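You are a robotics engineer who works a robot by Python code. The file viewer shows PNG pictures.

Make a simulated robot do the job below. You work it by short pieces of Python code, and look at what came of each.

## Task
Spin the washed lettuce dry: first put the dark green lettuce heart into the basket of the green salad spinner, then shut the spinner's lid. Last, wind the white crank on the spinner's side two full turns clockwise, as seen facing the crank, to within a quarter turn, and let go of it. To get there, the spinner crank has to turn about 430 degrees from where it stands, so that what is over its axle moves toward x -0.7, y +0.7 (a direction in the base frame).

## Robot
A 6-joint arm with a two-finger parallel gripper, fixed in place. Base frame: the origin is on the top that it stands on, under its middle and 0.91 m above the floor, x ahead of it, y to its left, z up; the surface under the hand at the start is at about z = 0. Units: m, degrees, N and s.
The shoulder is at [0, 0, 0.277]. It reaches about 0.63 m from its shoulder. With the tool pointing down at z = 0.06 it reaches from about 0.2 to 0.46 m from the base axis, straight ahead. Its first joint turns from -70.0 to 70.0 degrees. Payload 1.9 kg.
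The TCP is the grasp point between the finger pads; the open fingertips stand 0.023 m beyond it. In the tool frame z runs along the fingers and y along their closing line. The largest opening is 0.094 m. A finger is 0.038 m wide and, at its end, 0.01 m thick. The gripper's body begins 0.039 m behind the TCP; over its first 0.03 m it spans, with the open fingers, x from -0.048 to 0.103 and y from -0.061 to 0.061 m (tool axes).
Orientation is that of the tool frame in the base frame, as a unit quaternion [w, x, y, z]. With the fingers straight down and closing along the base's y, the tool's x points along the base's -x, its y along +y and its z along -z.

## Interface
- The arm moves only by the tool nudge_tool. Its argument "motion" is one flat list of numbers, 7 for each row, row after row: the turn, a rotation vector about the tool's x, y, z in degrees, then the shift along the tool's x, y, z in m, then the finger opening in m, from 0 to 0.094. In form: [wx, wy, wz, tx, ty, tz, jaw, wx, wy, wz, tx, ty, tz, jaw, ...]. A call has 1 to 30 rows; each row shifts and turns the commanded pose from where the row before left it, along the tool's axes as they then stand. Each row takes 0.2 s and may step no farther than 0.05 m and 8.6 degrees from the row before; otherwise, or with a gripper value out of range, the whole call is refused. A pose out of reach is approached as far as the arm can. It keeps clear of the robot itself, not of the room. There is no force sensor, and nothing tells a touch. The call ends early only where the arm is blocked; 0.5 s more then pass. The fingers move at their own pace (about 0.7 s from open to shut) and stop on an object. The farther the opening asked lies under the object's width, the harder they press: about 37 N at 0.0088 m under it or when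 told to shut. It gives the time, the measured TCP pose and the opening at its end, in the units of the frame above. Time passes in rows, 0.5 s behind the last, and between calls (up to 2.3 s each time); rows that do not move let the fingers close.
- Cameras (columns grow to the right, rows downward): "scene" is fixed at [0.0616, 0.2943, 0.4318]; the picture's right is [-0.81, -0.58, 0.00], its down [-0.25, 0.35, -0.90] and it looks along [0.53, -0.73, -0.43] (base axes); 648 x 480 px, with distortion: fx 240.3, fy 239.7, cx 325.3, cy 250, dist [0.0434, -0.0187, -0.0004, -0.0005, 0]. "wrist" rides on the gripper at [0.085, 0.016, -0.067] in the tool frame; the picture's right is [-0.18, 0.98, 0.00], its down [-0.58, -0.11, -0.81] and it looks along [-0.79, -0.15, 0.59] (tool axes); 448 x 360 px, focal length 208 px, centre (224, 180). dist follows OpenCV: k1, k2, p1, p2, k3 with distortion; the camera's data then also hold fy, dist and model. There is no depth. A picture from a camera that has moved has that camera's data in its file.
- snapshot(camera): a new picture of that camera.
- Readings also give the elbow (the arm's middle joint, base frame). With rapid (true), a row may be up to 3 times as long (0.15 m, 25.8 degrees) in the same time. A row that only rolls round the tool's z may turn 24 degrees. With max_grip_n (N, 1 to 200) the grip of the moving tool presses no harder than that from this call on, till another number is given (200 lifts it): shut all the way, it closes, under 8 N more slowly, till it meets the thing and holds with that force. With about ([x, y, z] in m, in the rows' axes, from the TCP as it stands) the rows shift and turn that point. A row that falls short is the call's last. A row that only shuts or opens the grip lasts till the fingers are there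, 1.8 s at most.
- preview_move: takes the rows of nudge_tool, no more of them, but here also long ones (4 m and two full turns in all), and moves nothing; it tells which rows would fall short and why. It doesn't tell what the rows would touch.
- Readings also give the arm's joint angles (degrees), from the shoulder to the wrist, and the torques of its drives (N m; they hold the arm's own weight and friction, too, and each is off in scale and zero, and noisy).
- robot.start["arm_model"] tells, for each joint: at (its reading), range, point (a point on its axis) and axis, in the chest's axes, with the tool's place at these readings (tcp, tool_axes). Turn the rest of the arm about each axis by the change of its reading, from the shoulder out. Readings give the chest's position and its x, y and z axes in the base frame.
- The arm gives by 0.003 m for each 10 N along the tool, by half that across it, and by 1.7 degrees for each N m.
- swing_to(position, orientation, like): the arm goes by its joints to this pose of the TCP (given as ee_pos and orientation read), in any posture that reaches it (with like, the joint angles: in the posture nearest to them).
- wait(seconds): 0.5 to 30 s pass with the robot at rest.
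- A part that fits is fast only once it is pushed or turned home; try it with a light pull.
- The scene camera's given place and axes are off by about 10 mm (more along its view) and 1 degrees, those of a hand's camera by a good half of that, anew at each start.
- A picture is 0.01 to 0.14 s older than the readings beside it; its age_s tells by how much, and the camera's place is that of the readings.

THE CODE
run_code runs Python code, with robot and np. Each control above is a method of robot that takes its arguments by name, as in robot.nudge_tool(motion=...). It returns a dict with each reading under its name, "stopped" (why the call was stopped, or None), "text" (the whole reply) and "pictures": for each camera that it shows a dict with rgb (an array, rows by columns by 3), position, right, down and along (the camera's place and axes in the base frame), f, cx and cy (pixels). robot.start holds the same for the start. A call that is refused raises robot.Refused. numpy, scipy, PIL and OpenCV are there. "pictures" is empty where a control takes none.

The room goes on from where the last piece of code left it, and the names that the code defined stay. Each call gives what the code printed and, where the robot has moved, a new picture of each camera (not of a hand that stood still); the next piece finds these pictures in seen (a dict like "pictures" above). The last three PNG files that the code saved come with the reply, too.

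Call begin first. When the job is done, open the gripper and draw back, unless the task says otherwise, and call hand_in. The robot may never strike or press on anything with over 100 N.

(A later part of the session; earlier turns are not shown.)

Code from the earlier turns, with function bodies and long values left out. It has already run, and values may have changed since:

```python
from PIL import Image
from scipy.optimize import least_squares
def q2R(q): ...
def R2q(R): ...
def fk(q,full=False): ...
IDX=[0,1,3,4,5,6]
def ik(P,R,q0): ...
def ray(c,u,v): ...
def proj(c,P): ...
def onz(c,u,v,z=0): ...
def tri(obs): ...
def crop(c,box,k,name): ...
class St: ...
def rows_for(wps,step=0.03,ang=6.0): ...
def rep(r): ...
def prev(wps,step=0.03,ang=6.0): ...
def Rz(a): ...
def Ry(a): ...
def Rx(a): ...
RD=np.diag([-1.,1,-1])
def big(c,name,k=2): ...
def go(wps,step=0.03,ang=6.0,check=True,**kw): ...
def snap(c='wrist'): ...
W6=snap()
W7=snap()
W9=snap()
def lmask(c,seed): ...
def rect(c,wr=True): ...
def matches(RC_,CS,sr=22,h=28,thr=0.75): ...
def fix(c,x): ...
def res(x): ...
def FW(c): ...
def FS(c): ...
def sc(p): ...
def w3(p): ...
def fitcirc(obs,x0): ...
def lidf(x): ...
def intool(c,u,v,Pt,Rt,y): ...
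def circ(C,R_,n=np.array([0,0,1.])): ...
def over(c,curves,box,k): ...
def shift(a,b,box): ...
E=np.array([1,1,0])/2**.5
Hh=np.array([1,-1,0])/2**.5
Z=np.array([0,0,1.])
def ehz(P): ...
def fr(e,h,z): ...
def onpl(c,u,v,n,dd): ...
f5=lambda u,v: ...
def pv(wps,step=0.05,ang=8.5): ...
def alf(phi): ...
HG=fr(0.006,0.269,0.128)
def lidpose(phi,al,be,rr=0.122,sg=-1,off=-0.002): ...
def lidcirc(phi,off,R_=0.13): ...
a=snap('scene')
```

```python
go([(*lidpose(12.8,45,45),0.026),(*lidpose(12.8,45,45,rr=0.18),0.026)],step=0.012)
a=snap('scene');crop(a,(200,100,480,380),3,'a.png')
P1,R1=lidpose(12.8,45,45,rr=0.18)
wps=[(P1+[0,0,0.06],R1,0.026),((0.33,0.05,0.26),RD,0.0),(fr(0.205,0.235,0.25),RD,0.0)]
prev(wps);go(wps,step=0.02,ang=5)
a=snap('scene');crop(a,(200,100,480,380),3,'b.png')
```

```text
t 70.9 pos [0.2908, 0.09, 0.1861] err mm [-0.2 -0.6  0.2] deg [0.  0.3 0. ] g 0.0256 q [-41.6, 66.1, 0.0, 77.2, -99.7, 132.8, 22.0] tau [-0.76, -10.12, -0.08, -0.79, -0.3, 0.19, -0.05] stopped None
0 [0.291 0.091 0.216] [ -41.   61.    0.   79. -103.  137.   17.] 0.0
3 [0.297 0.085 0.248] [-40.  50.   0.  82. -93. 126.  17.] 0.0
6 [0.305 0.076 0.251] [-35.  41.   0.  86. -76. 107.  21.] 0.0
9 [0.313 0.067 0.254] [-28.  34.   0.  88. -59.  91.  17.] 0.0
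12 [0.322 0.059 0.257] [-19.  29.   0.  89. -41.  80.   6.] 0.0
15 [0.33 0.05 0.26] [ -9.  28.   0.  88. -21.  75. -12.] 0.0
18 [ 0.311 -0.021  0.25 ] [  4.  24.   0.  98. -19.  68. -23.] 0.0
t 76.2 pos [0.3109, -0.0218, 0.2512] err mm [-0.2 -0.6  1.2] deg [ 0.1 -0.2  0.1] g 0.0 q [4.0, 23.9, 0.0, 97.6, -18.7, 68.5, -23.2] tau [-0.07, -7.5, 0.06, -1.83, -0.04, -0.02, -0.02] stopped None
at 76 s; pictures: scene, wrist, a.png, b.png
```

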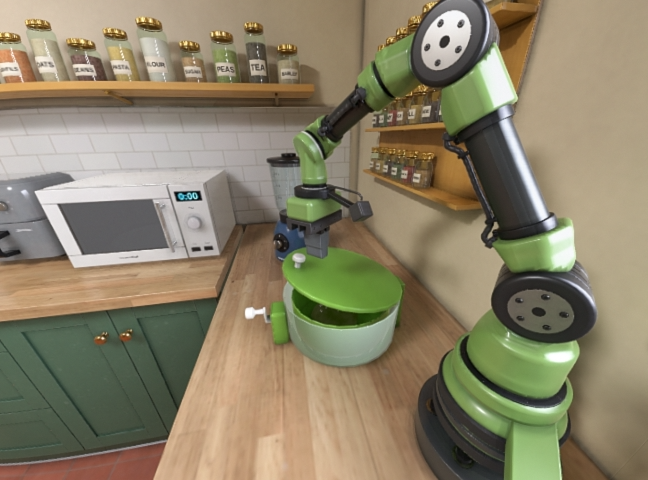

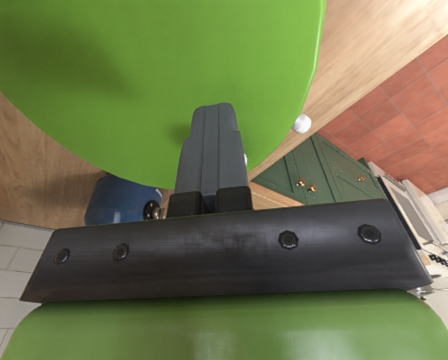

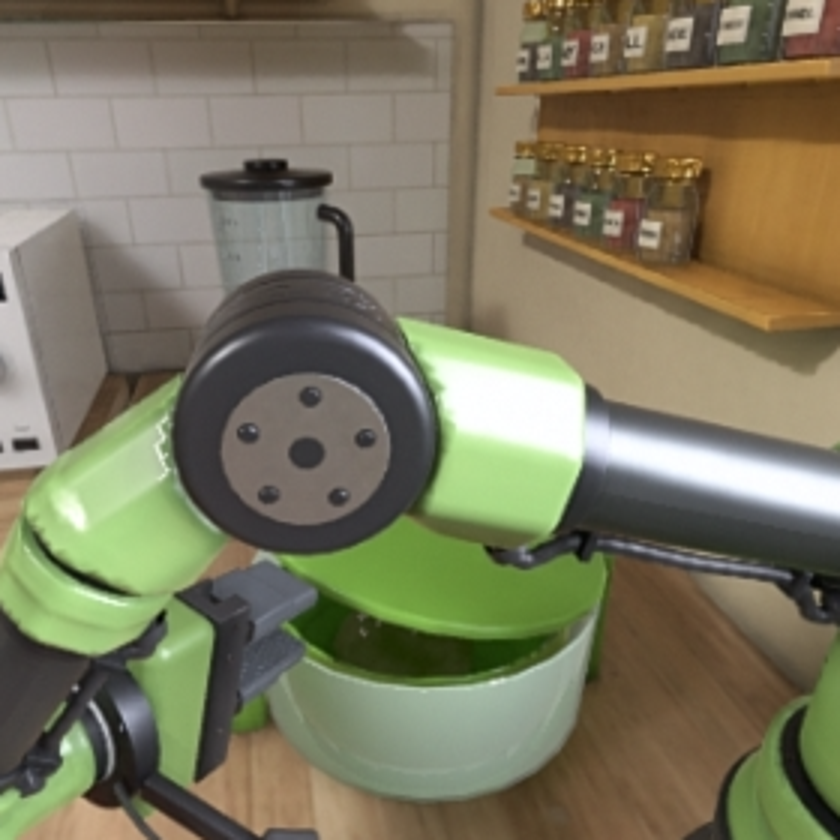

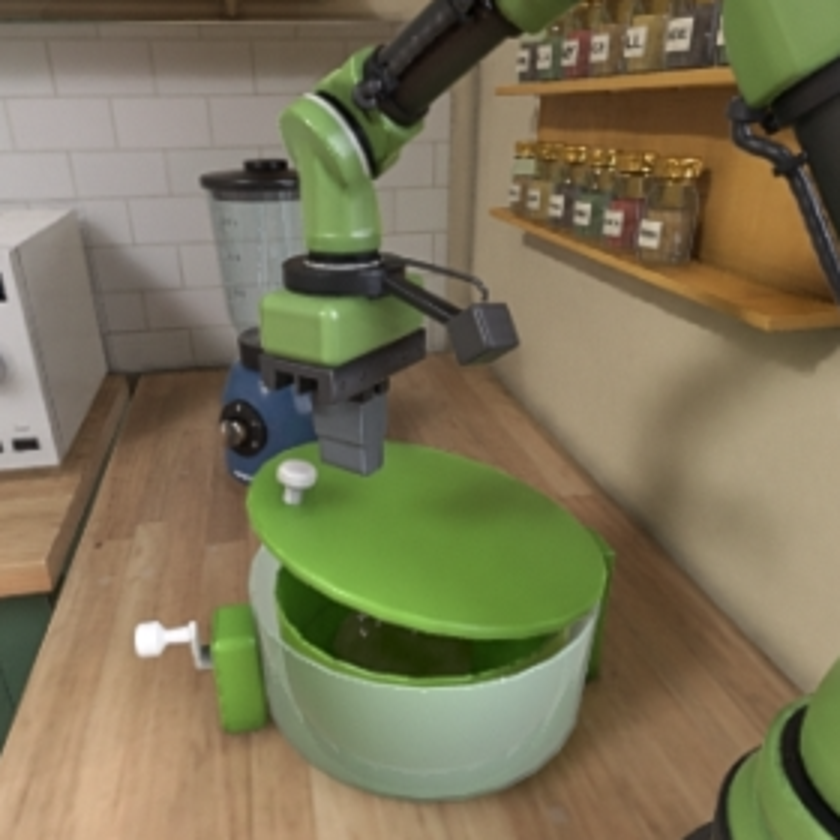

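```python
go([(fr(0.203,0.235,0.205),RD,0.0)],step=0.015)
go([(fr(0.207,0.235,0.166),RD,0.0)],step=0.005)
for z in (0.162,0.159,0.156,0.154,0.152,0.150):
    r=go([(fr(0.207,0.235,z),RD,0.0)])
    if r['ee_pos'][2]-z>0.003: break
a=snap('scene');crop(a,(230,220,430,380),5,'a.png')
```

```text
t 77.4 pos [0.3084, -0.0236, 0.2042] err mm [-1.3 -1.  -0.8] deg [-0.  -0.1  0.1] g 0.0 q [4.3, 28.6, 0.0, 104.5, -14.6, 54.8, -19.1] tau [0.24, -7.26, -0.07, -1.53, 0.08, -0.03, -0.03] stopped None
t 79.3 pos [0.3122, -0.0198, 0.1654] err mm [-0.3 -0.  -0.6] deg [-0.  -0.2  0.1] g 0.0 q [3.7, 34.7, 0.0, 106.4, -11.8, 45.1, -15.7] tau [-0.22, -7.56, 0.03, -1.35, 0.07, -0.01, -0.04] stopped None
t 80.1 pos [0.3132, -0.0207, 0.1629] err mm [ 0.7 -0.9  0.9] deg [-0.  -0.1  0.1] g 0.0 q [3.7, 35.4, 0.0, 106.6, -11.5, 44.2, -15.5] tau [0.23, -7.79, -0.03, -1.33, 0.06, -0.02, -0.07] stopped None
t 80.8 pos [0.3126, -0.019, 0.1593] err mm [0.1 0.8 0.3] deg [-0.  -0.1  0.1] g 0.0 q [3.5, 35.8, 0.0, 107.0, -11.3, 43.3, -15.0] tau [-0.54, -7.44, 0.01, -1.26, 0.1, -0.04, -0.01] stopped None
t 81.2 pos [0.3121, -0.0187, 0.1554] err mm [-0.4  1.1 -0.6] deg [-0.  -0.1  0.1] g 0.0 q [3.5, 36.1, 0.0, 107.1, -11.1, 42.7, -14.8] tau [-0.19, -7.37, 0.0, -1.37, -0.02, 0.22, -0.1] stopped None
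t 81.7 pos [0.3121, -0.0187, 0.1554] err mm [-0.4  1.1  1.4] deg [-0.  -0.1  0.1] g 0.0 q [3.5, 36.2, 0.0, 107.1, -11.1, 42.7, -14.8] tau [-0.34, -5.86, -0.01, -1.02, 0.05, -0.06, -0.05] stopped None
t 82.2 pos [0.3121, -0.0187, 0.1554] err mm [-0.4  1.1  3.4] deg [-0.  -0.1  0.1] g 0.0 q [3.5, 36.2, 0.0, 107.1, -11.1, 42.6, -14.8] tau [-0.29, -3.75, -0.06, -0.67, 0.05, -0.18, -0.04] stopped None
at 82 s; pictures: scene, wrist, a.png
```

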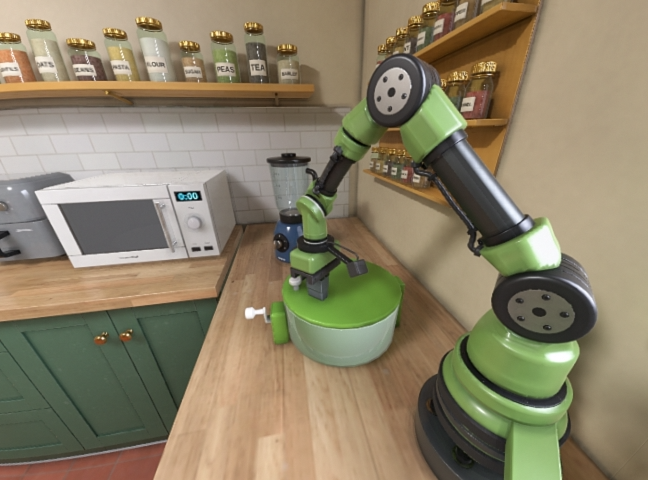

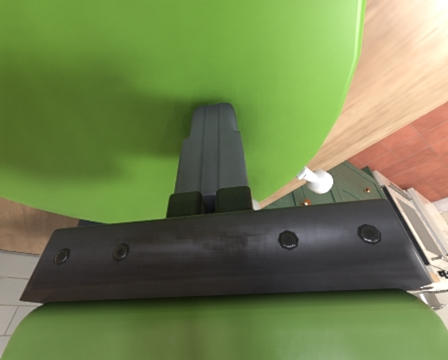

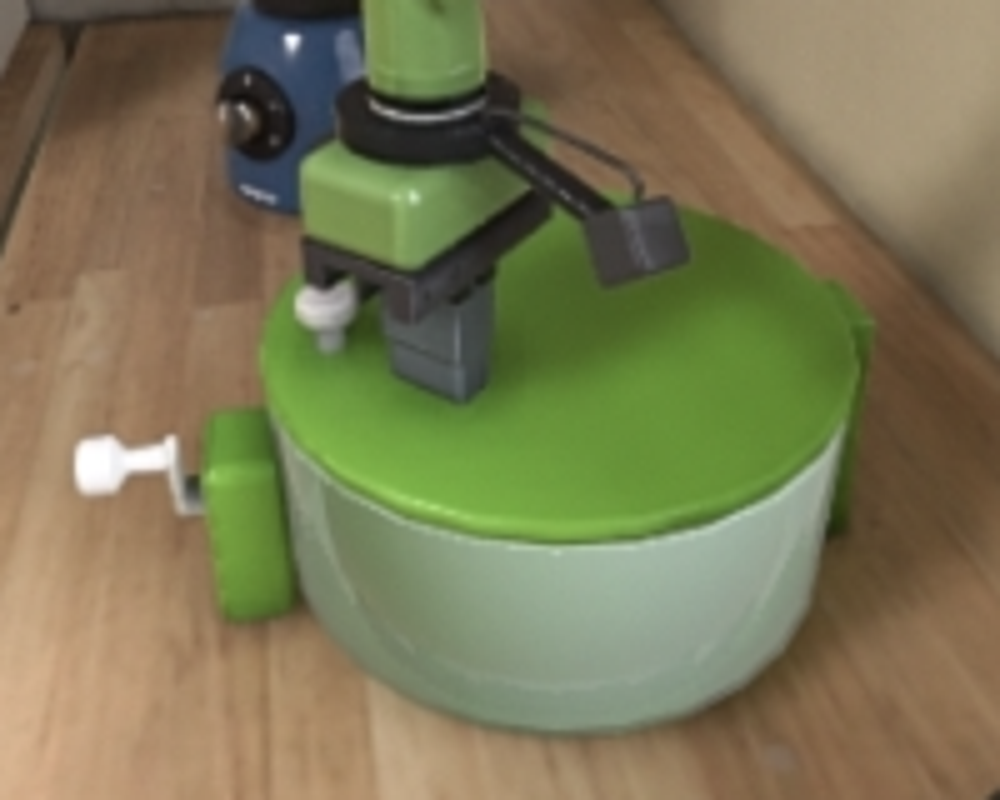

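```python
go([(fr(0.207,0.235,0.21),RD,0.0)],step=0.015)
S1=snap('scene')
R45=Rz(-45)@RD
go([(fr(0.32,0.22,0.21),R45,0.094),(fr(0.335,0.21,0.145),R45,0.094)],step=0.02); robot.wait(seconds=1); W13=snap()
go([(fr(0.335,0.265,0.145),R45,0.094)],step=0.02); robot.wait(seconds=1); W14=snap()
big(W13,'a.png',3);big(W14,'b.png',3);crop(S1,(235,290,305,355),14,'c.png')
```

```text
t 83.4 pos [0.311, -0.0206, 0.209] err mm [-1.5 -0.8 -1. ] deg [-0.  -0.1  0.1] g 0.0 q [3.7, 28.2, 0.0, 103.4, -15.0, 56.5, -19.0] tau [-0.83, -7.28, -0.1, -1.98, -0.05, 0.09, -0.07] stopped None
t 86.3 pos [0.3826, 0.0882, 0.1442] err mm [-2.8 -0.2 -0.8] deg [ 0.  -0.3  0.2] g 0.0937 q [-12.9, 52.1, 0.0, 75.6, -16.5, 61.0, 41.4] tau [-0.32, -10.45, -0.15, -1.75, 0.1, -0.05, -0.04] stopped None
t 88.5 pos [0.4232, 0.0499, 0.1428] err mm [-1.1  0.4 -2.2] deg [ 0.2 -0.2 -0. ] g 0.0934 q [-6.7, 60.1, 0.0, 58.1, -20.0, 72.6, 31.5] tau [1.28, -10.83, -0.04, -1.99, -0.37, -0.18, -0.13] stopped None
at 89 s; pictures: scene, wrist, a.png, b.png, c.png
```

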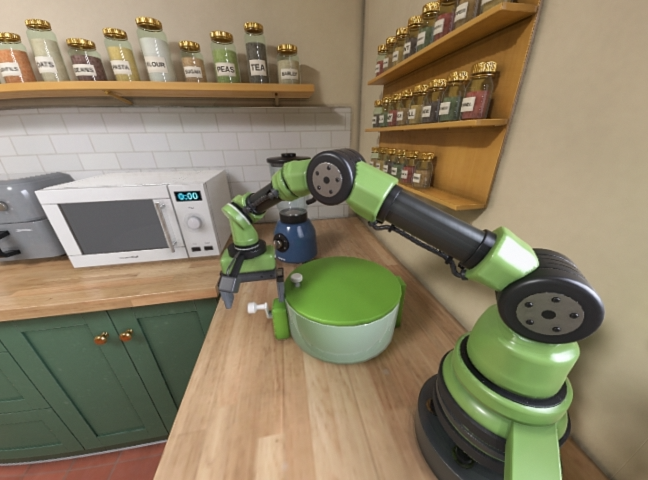

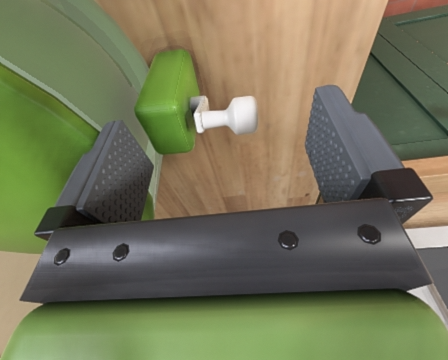

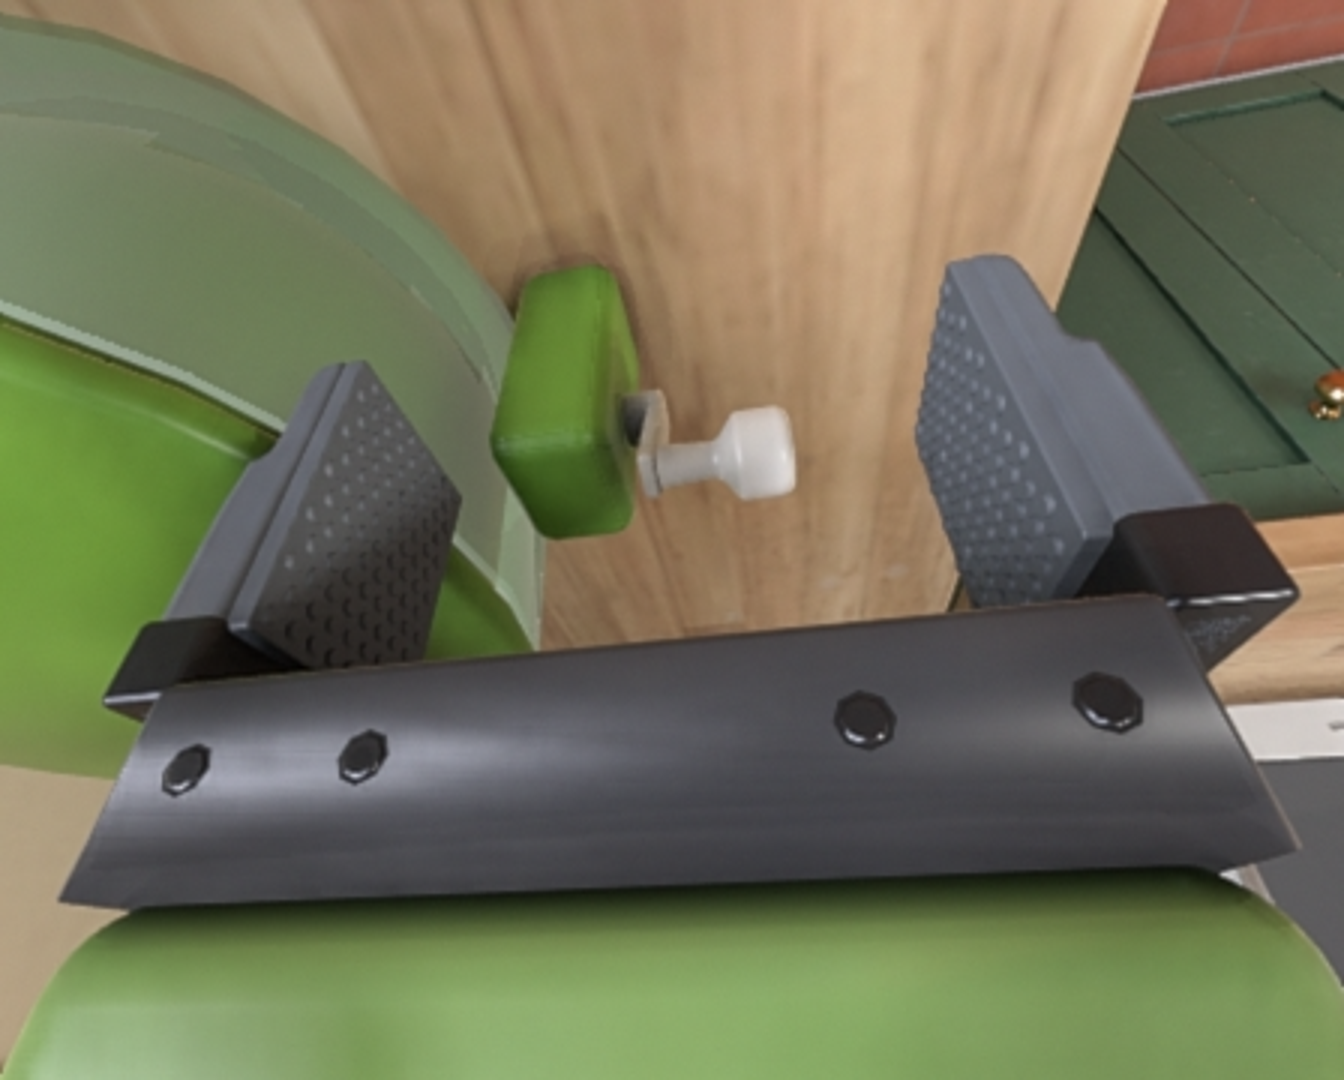

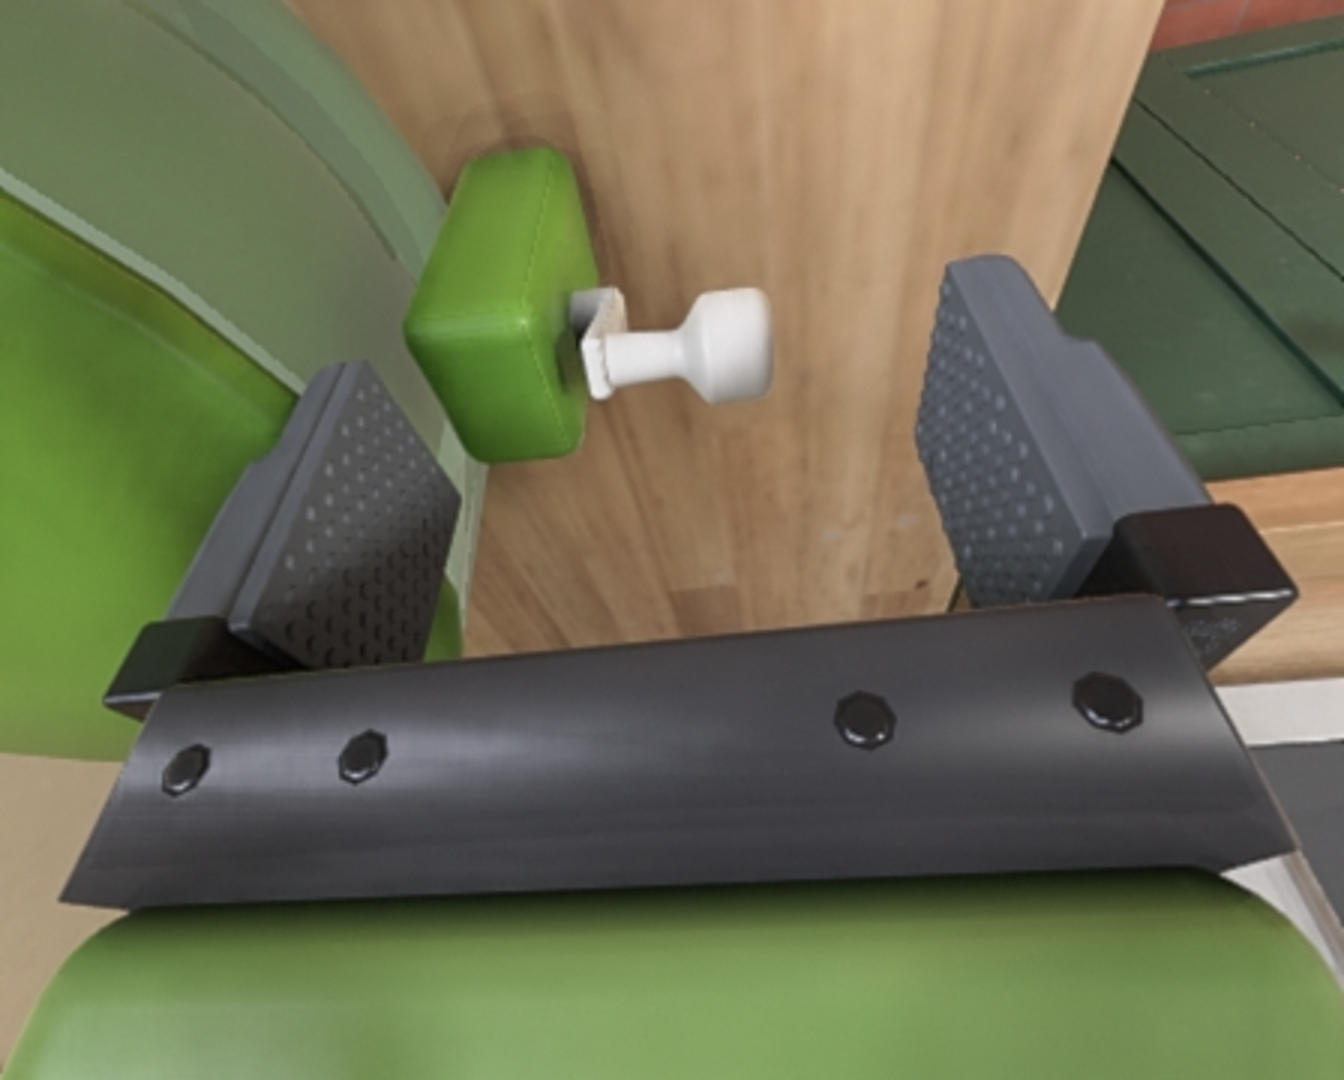

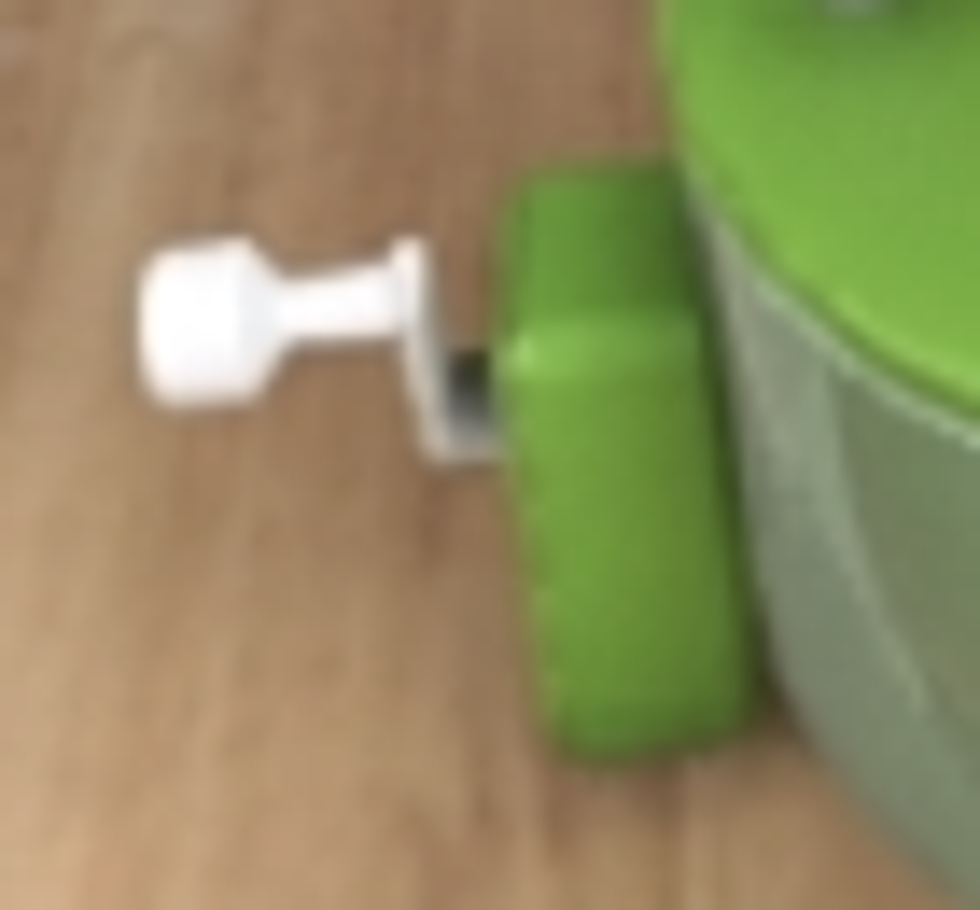

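```python
go([(fr(0.352,0.25,0.15),R45,0.094),(fr(0.352,0.24,0.175),R45,0.094)],step=0.01); robot.wait(seconds=1); W15=snap(); S2=snap('scene')
big(W15,'a.png',3)
A=np.array(Image.fromarray(S1['rgb']).crop((235,245,415,375)).resize((900,650),Image.BICUBIC));B=np.array(Image.fromarray(S2['rgb']).crop((235,245,415,375)).resize((900,650),Image.BICUBIC))
Image.fromarray(np.vstack([A,B])).save('b.png')
```

```text
t 91.2 pos [0.418, 0.0783, 0.1726] err mm [-0.6 -0.9 -2.4] deg [ 0.1 -0.1  0.2] g 0.0933 q [-10.7, 56.6, 0.0, 56.9, -22.2, 78.3, 33.4] tau [0.24, -10.43, -0.04, -2.24, -0.04, 0.09, -0.08] stopped None
at 92 s; pictures: scene, wrist, a.png, b.png
```

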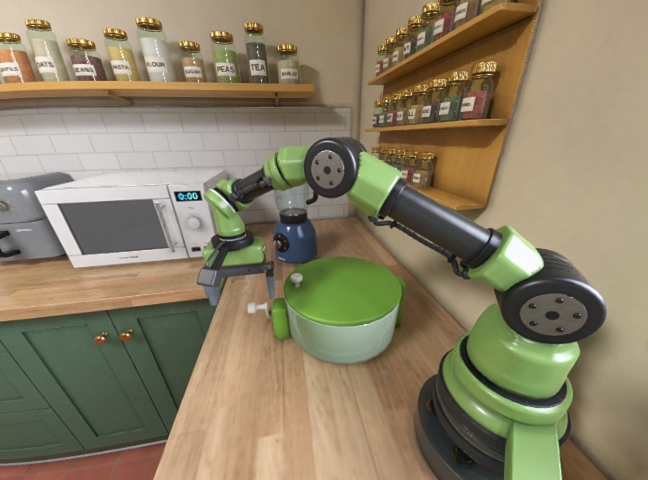

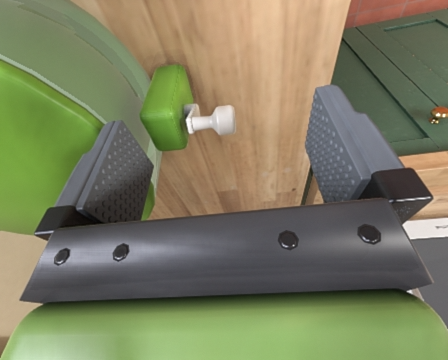

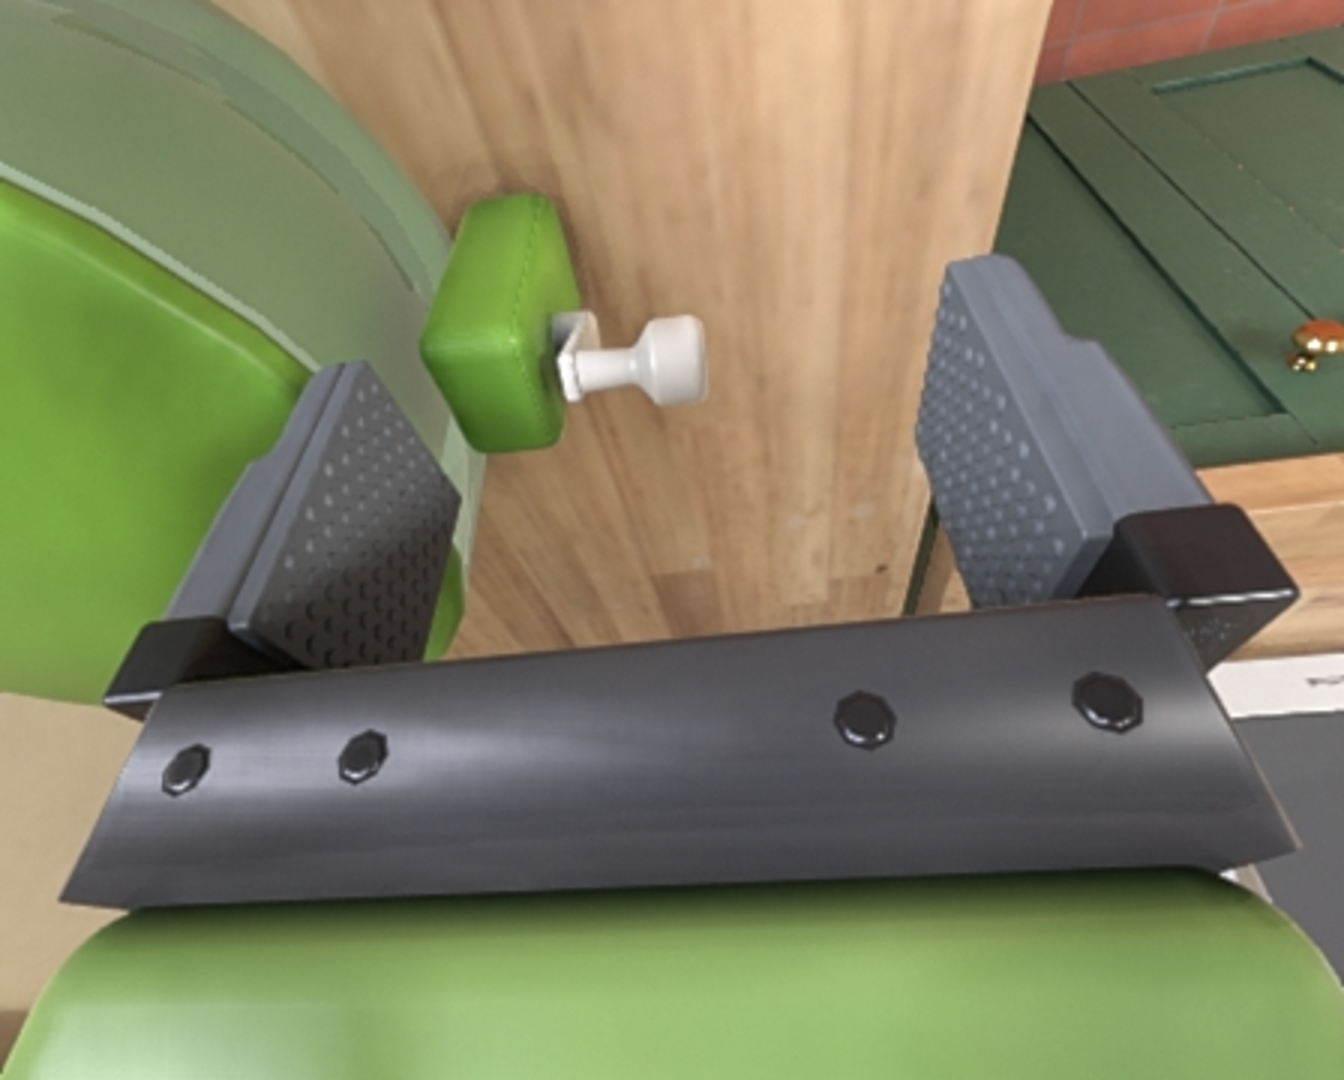

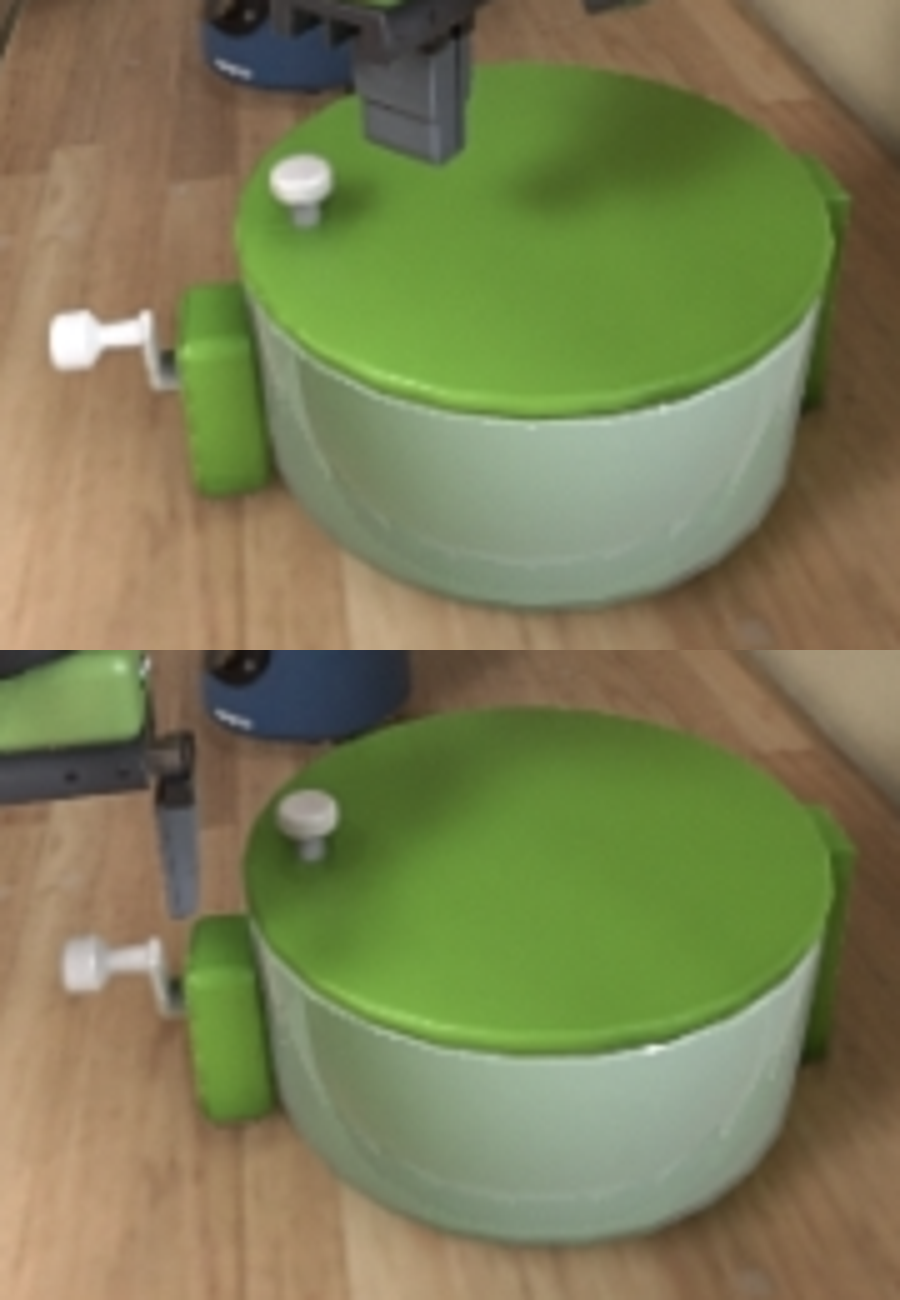

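```python
k=lambda u,v,s_,o=(0,0):(o[0]+(u+.5)/s_-.5,o[1]+(v+.5)/s_-.5)
cs1,cs2=FS(S1),FS(S2)
def T(n,obs):
    P,e=tri([(c,*p) for c,p in obs]);print(n,ehz(P),e);return P
kb=T('knob0',[(FW(W13),k(762,452,3)),(FW(W9),k(577,280,2)),(FW(W7),k(587,229,2)),(FW(W6),k(579,29,2)),(cs1,k(205,322,14,(235,290)))])
ab=T('arm0',[(FW(W13),k(652,466,3)),(FW(W9),k(513,301,2)),(FW(W7),k(577,286,2)),(FW(W6),k(571,106,2)),(cs1,k(408,295,14,(235,290)))])
xb=T('axle0',[(FW(W13),k(635,418,3)),(FW(W9),k(497,273,2)),(cs1,k(470,408,14,(235,290)))])
ka=T('knob1',[(FW(W14),k(732,346,3)),(FW(W15),k(675,360,3)),(cs2,k(83,313,5,(235,245)))])
aa=T('arm1',[(FW(W14),k(597,362,3)),(FW(W15),k(571,370,3)),(cs2,k(155,307,5,(235,245)))])
xa=T('axle1',[(FW(W14),k(588,320,3)),(FW(W15),k(567,337,3)),(cs2,k(175,347,5,(235,245)))])
for nm,c,o in [('before',cs1,0),('after',cs2,650)]:
    pts={'before':[(237,230),(300,345),(420,400),(560,412),(700,385),(800,310),(833,230),(760,120),(650,75),(540,62)],'after':[(244,880),(310,985),(430,1040),(560,1052),(700,1025),(800,950),(833,875),(760,765),(650,720),(520,707),(400,722),(300,780)]}[nm]
    ps=[k(u,v-o,5,(235,245)) for u,v in pts]
    f=lambda x:[np.linalg.norm(onz(c,u,v,0.126)[:2]-x[:2])-x[2] for u,v in ps]
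    x=least_squares(f,[.3,-.09,.13]).x;print(nm,ehz(np.r_[x[:2],0]),x[2])
print('lid knob',ehz(onz(cs1,*k(302,175,5,(235,245)),0.158)),ehz(onz(cs2,*k(309,812-650,5,(235,245)),0.158)))
```

```text
knob0 [0.3505 0.2591 0.0922] [array([-0.5, -0.7]), array([ 0.5, -0.1]), array([ 0.4, -0.4]), array([-0.7,  0. ]), array([ 0.1, -0.5])]
arm0 [0.3207 0.2587 0.093 ] [array([ 0.2, -0.3]), array([-0.6,  0.3]), array([ 0.3, -1.2]), array([-1. ,  0.4]), array([ 0.1, -0.5])]
axle0 [0.3142 0.2637 0.0656] [array([ 0.3, -1.3]), array([ 0.1, -0. ]), array([ 0.3, -0.6])]
knob1 [0.3473 0.277  0.092 ] [array([ 0.5, -1.5]), array([ 0.9, -0.3]), array([ 0.6, -0.5])]
arm1 [0.3167 0.2748 0.0924] [array([ 0.4, -2.1]), array([ 0.6, -0. ]), array([ 0.5, -0.6])]
axle1 [0.3107 0.2824 0.0637] [array([ 0.8, -1.9]), array([ 0.8, -0.8]), array([ 0.8, -1. ])]
before [0.1485 0.2766 0.    ] 0.1344578196379581
after [0.1446 0.2809 0.    ] 0.13350311110570504
lid knob [0.2494 0.2632 0.158 ] [0.2459 0.273  0.158 ]
at 92 s; pictures: none, as the robot has not moved
```

```python
class Ck: pass
ck=Ck();ck.psi=3.5;ck.A=fr(0.3473,0.2835,0.064);ck.r=0.029
def axes():
    p=np.radians(ck.psi);return np.cos(p)*E+np.sin(p)*Hh,-np.sin(p)*E+np.cos(p)*Hh
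def knob(th):
    a,b=axes();t=np.radians(th);return ck.A+ck.r*(-np.sin(t)*b+np.cos(t)*Z)
def cR(tau,lean=0):
    a,b=axes();t=np.radians(tau);z=-np.cos(t)*Z+np.sin(t)*b;R=np.c_[a,np.cross(z,a),z];return R@Ry(-lean)
def cpose(th,tau,back=0.008,out=0.010,lean=0,dy=0):
    R=cR(tau,lean);return knob(th)-back*R[:,2]+out*R[:,0]+dy*R[:,1],R
print(cR(0,10))
for tau in (10,20,30,45,60,70):
    q=[-10,60,0,60,-20,70,110];o=[]
    for th in range(0,360,60):
        q,e=ik(*cpose(th,tau),q);o.append(([int(x) for x in q[IDX]],round(e)))
    print(tau,o)
```

```text
[[ 0.7376  0.6626 -0.1301]
 [ 0.6526 -0.749  -0.1151]
 [-0.1736  0.     -0.9848]]
10 [([-9, 70, 48, -28, 66, 135], 0), ([-12, 68, 57, -27, 58, 142], 0), ([-12, 73, 55, -26, 55, 144], 0), ([-9, 79, 43, -27, 60, 138], 0), ([-7, 83, 30, -29, 71, 130], 0), ([-7, 78, 34, -29, 73, 129], 0)]
20 [([-13, 66, 58, -38, 54, 152], 0), ([-16, 66, 65, -40, 50, 160], 0), ([-16, 71, 63, -40, 47, 163], 0), ([-13, 76, 54, -39, 49, 157], 0), ([-10, 77, 46, -38, 55, 148], 0), ([-10, 72, 49, -38, 57, 146], 0)]
30 [([-16, 65, 65, -54, 49, 171], 0), ([-19, 67, 65, -53, 51, 171], 8), ([-19, 73, 61, -53, 51, 171], 12), ([-16, 77, 56, -54, 48, 171], 6), ([-13, 75, 55, -54, 48, 169], 0), ([-13, 70, 58, -53, 50, 166], 0)]
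45 [([-20, 73, 53, -69, 65, 171], 26), ([-23, 76, 51, -68, 69, 171], 33), ([-24, 83, 43, -69, 70, 171], 34), ([-21, 87, 38, -70, 67, 171], 28), ([-17, 84, 41, -70, 63, 171], 22), ([-17, 77, 48, -69, 62, 171], 21)]
60 [([-25, 87, 33, -88, 84, 171], 41), ([-29, 91, 29, -90, 89, 171], 44), ([-29, 103, 14, -92, 90, 171], 39), ([-25, 110, 2, -91, 86, 167], 30), ([-22, 108, 2, -89, 83, 165], 29), ([-22, 104, 2, -89, 87, 159], 35)]
70 [([-27, 100, 16, -103, 94, 171], 41), ([-31, 108, 2, -104, 100, 166], 40), ([-31, 112, 2, -104, 96, 171], 32), ([-27, 113, 2, -102, 90, 171], 25), ([-24, 111, 2, -101, 86, 171], 24), ([-24, 108, 2, -102, 89, 168], 32)]
at 92 s; pictures: none, as the robot has not moved
```

```python
q=[-10,60,0,60,-20,70,110]
for th in range(0,360,45):
    q,e=ik(*cpose(th,22,back=0.01,out=0.012,lean=3),q);print(th,np.round(q),round(e,1))
Rc=cR(22,3)
Ppre=knob(12)+0.012*Rc[:,0]-0.075*Rc[:,2]
wps=[(fr(0.345,0.21,0.21),R45,0.05),(fr(0.345,0.21,0.21),Rz(-135)@RD,0.05),(fr(0.36,0.225,0.19),Rc,0.05)]
go(wps,step=0.02,ang=6);robot.wait(seconds=0.7);W16=snap()
go([(Ppre,Rc,0.05)],step=0.012);robot.wait(seconds=0.7);W17=snap()
big(W16,'a.png',3);big(W17,'b.png',3)
```

```text
0 [-15.  69.   0.  54. -43.  61. 153.] 0.0
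45 [-17.  68.   0.  60. -44.  58. 159.] 0.0
90 [-18.  70.   0.  60. -44.  55. 163.] 0.0
135 [-17.  75.   0.  56. -44.  54. 162.] 0.0
180 [-15.  79.   0.  49. -44.  56. 157.] 0.0
225 [-12.  81.   0.  42. -43.  61. 150.] 0.0
270 [-11.  79.   0.  40. -43.  64. 146.] 0.0
315 [-12.  74.   0.  46. -43.  64. 148.] 0.0
t 97.1 pos [0.413, 0.0957, 0.1909] err mm [-0.7  0.2  0.9] deg [0.1 0.2 0.5] g 0.0495 q [-21.4, 51.2, 0.0, 66.8, -44.6, 70.1, 153.3] tau [-0.74, -10.15, 0.08, -2.31, -0.29, -0.01, -0.01] stopped None
t 99.2 pos [0.4355, 0.0811, 0.1606] err mm [-0.   0.1 -0.6] deg [0.1 0.2 0.3] g 0.0495 q [-18.5, 58.4, 0.0, 60.0, -44.0, 68.3, 151.3] tau [-0.58, -10.65, -0.04, -2.28, -0.28, -0.02, -0.09] stopped None
at 100 s; pictures: scene, wrist, a.png, b.png
```

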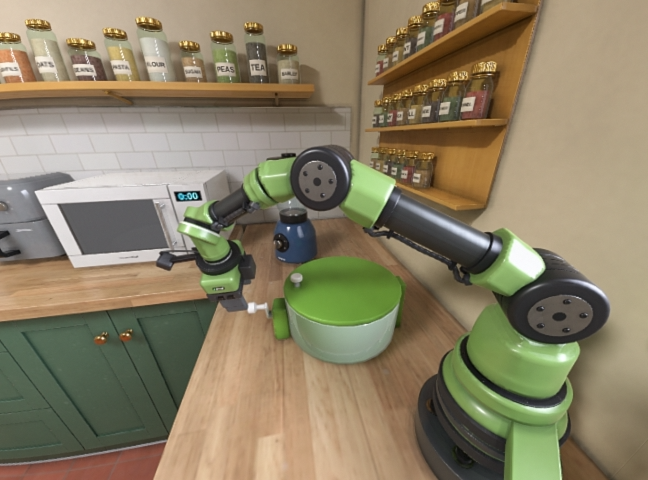

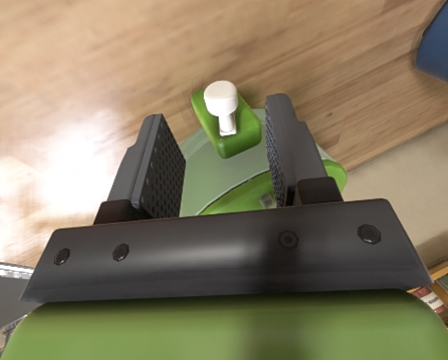

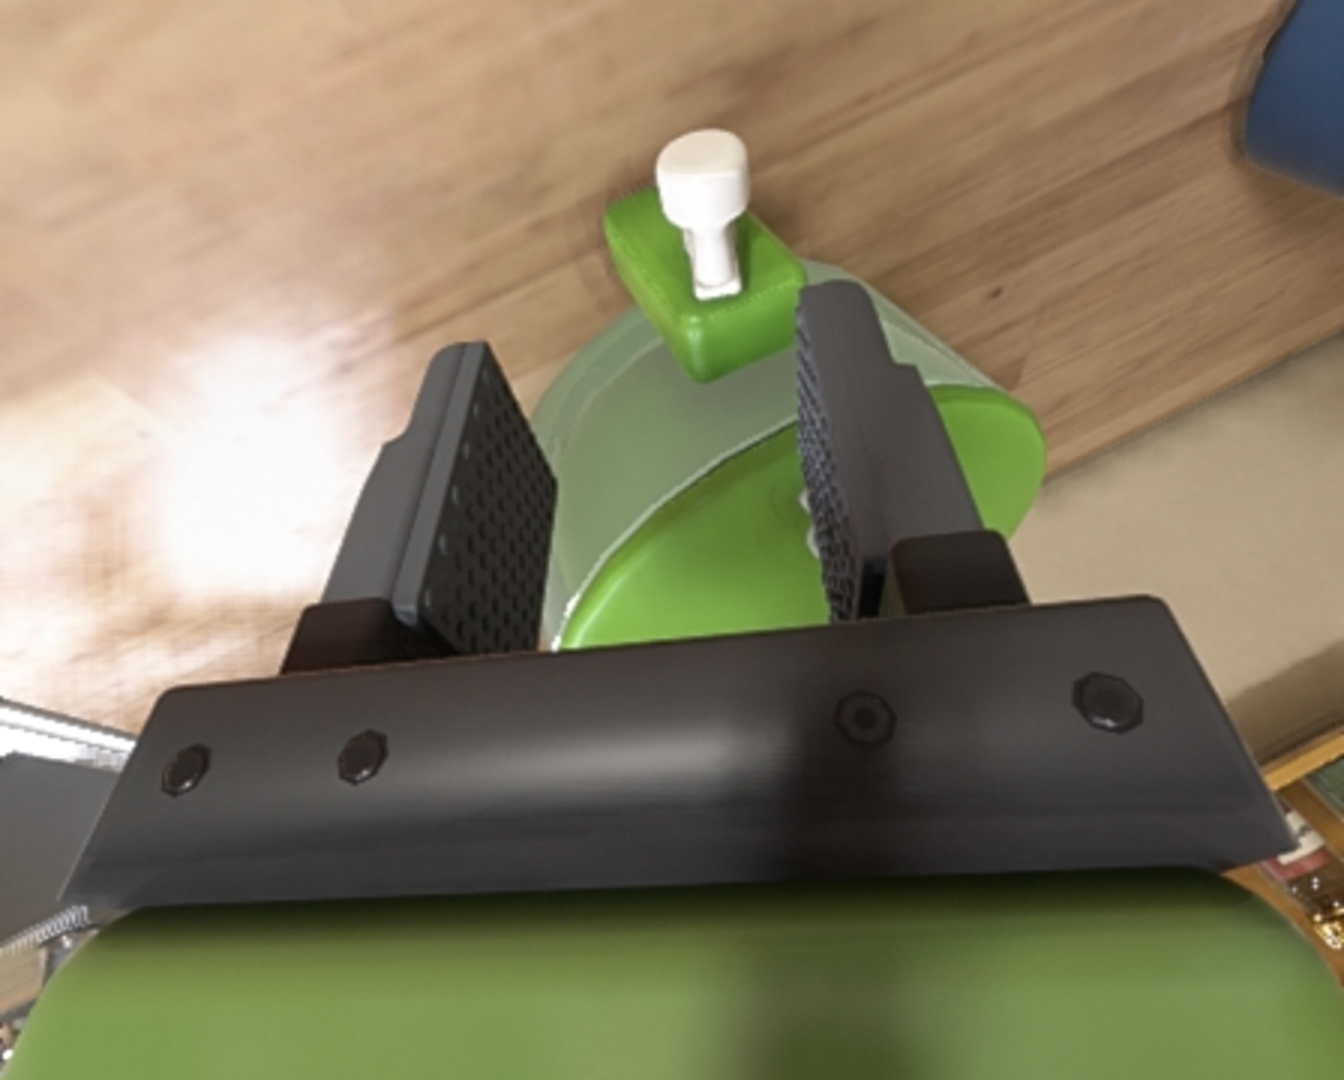

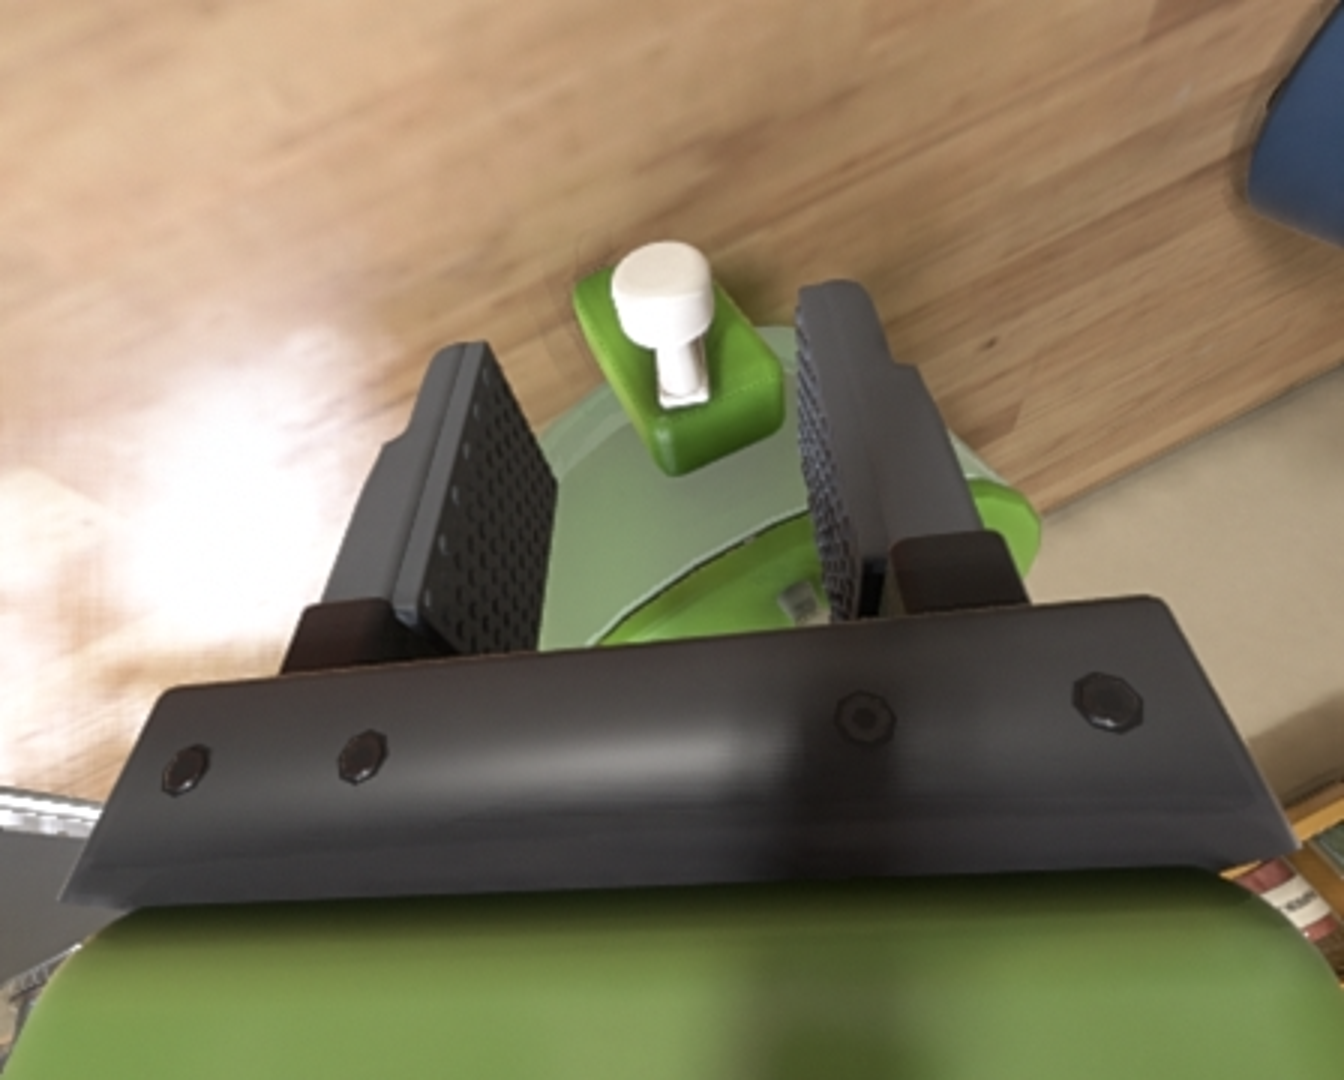

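```python
c14,c15,c16,c17=[FW(w) for w in (W14,W15,W16,W17)]
k3=lambda u,v:k(u,v,3)
g1=T('top front near',[(c14,k3(525,322)),(c15,k3(516,342)),(c16,k3(692,322)),(c17,k3(657,424))])
g2=T('top front far',[(c14,k3(575,448)),(c15,k3(555,442)),(c16,k3(801,273)),(c17,k3(777,373))])
g3=T('top back near',[(c14,k3(410,327)),(c15,k3(425,347)),(c16,k3(700,376)),(c17,k3(673,470))])
g4=T('bot front near',[(c14,k3(553,152)),(c15,k3(540,198)),(c16,k3(610,212)),(c17,k3(578,288))])
ka=T('knob1',[(c14,k3(732,346)),(c15,k3(675,360)),(c16,k3(703,179)),(c17,k3(663,294)),(cs2,k(83,313,5,(235,245)))])
kt=T('knob tip',[(c14,k3(766,343)),(c15,k3(702,358)),(c16,k3(703,153)),(c17,k3(661,268))])
aa=T('neck base',[(c14,k3(606,360)),(c15,k3(578,370)),(c16,k3(716,278)),(c17,k3(683,385))])
def cyl(P0,P1,r):
    n=(P1-P0)/np.linalg.norm(P1-P0);return [circ(P0,r,n),circ(P1,r,n)]
def model(th):
    a,b=axes();K=knob(th);o=[(c,(255,0,0)) for c in cyl(K-0.008*a,K+0.008*a,0.012)]
    o+=[(c,(0,0,255)) for c in cyl(ck.A-0.041*a,ck.A-0.030*a,0.007)]
    o+=[(np.array([ck.A-0.031*a,K-0.031*a,K]),(255,0,255))]
    return o
Image.fromarray(np.vstack([np.hstack([over(c14,model(12),(160,70,280,160),5),over(c15,model(12),(150,70,270,160),5)]),np.hstack([over(c17,model(12),(170,70,290,160),5),over(cs2,model(12),(240,290,300,335),10)])])).save('a.png')
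```

```text
top front near [0.3032 0.2642 0.0898] [array([ 0.4, -1.2]), array([ 0.2, -0.2]), array([0.5, 1. ]), array([ 0.3, -0.4])]
top front far [0.3014 0.3048 0.0896] [array([-0.4,  0. ]), array([0.5, 0.2]), array([0.6, 1.2]), array([-0.8, -1. ])]
top back near [0.2747 0.2641 0.0848] [array([ 0.1, -0.7]), array([ 0.5, -0.4]), array([1. , 1.1]), array([-0.3, -0.5])]
bot front near [0.2999 0.2654 0.0014] [array([ 0.1, -0.6]), array([ 0.4, -0.4]), array([0.5, 1. ]), array([ 0.2, -0.5])]
knob1 [0.3473 0.276  0.093 ] [array([ 0.5, -1.8]), array([ 0.7, -0.5]), array([0.7, 0.8]), array([-0.5, -0.8]), array([ 0.5, -0.6])]
knob tip [0.3544 0.2769 0.0938] [array([-0. , -0.5]), array([0. , 0.4]), array([0.5, 0.4]), array([-0.6, -0.4])]
neck base [0.3189 0.2736 0.0952] [array([-0.1, -0.8]), array([0.2, 0.6]), array([0.7, 0.6]), array([-0.7, -0.6])]
at 100 s; pictures: a.png
```

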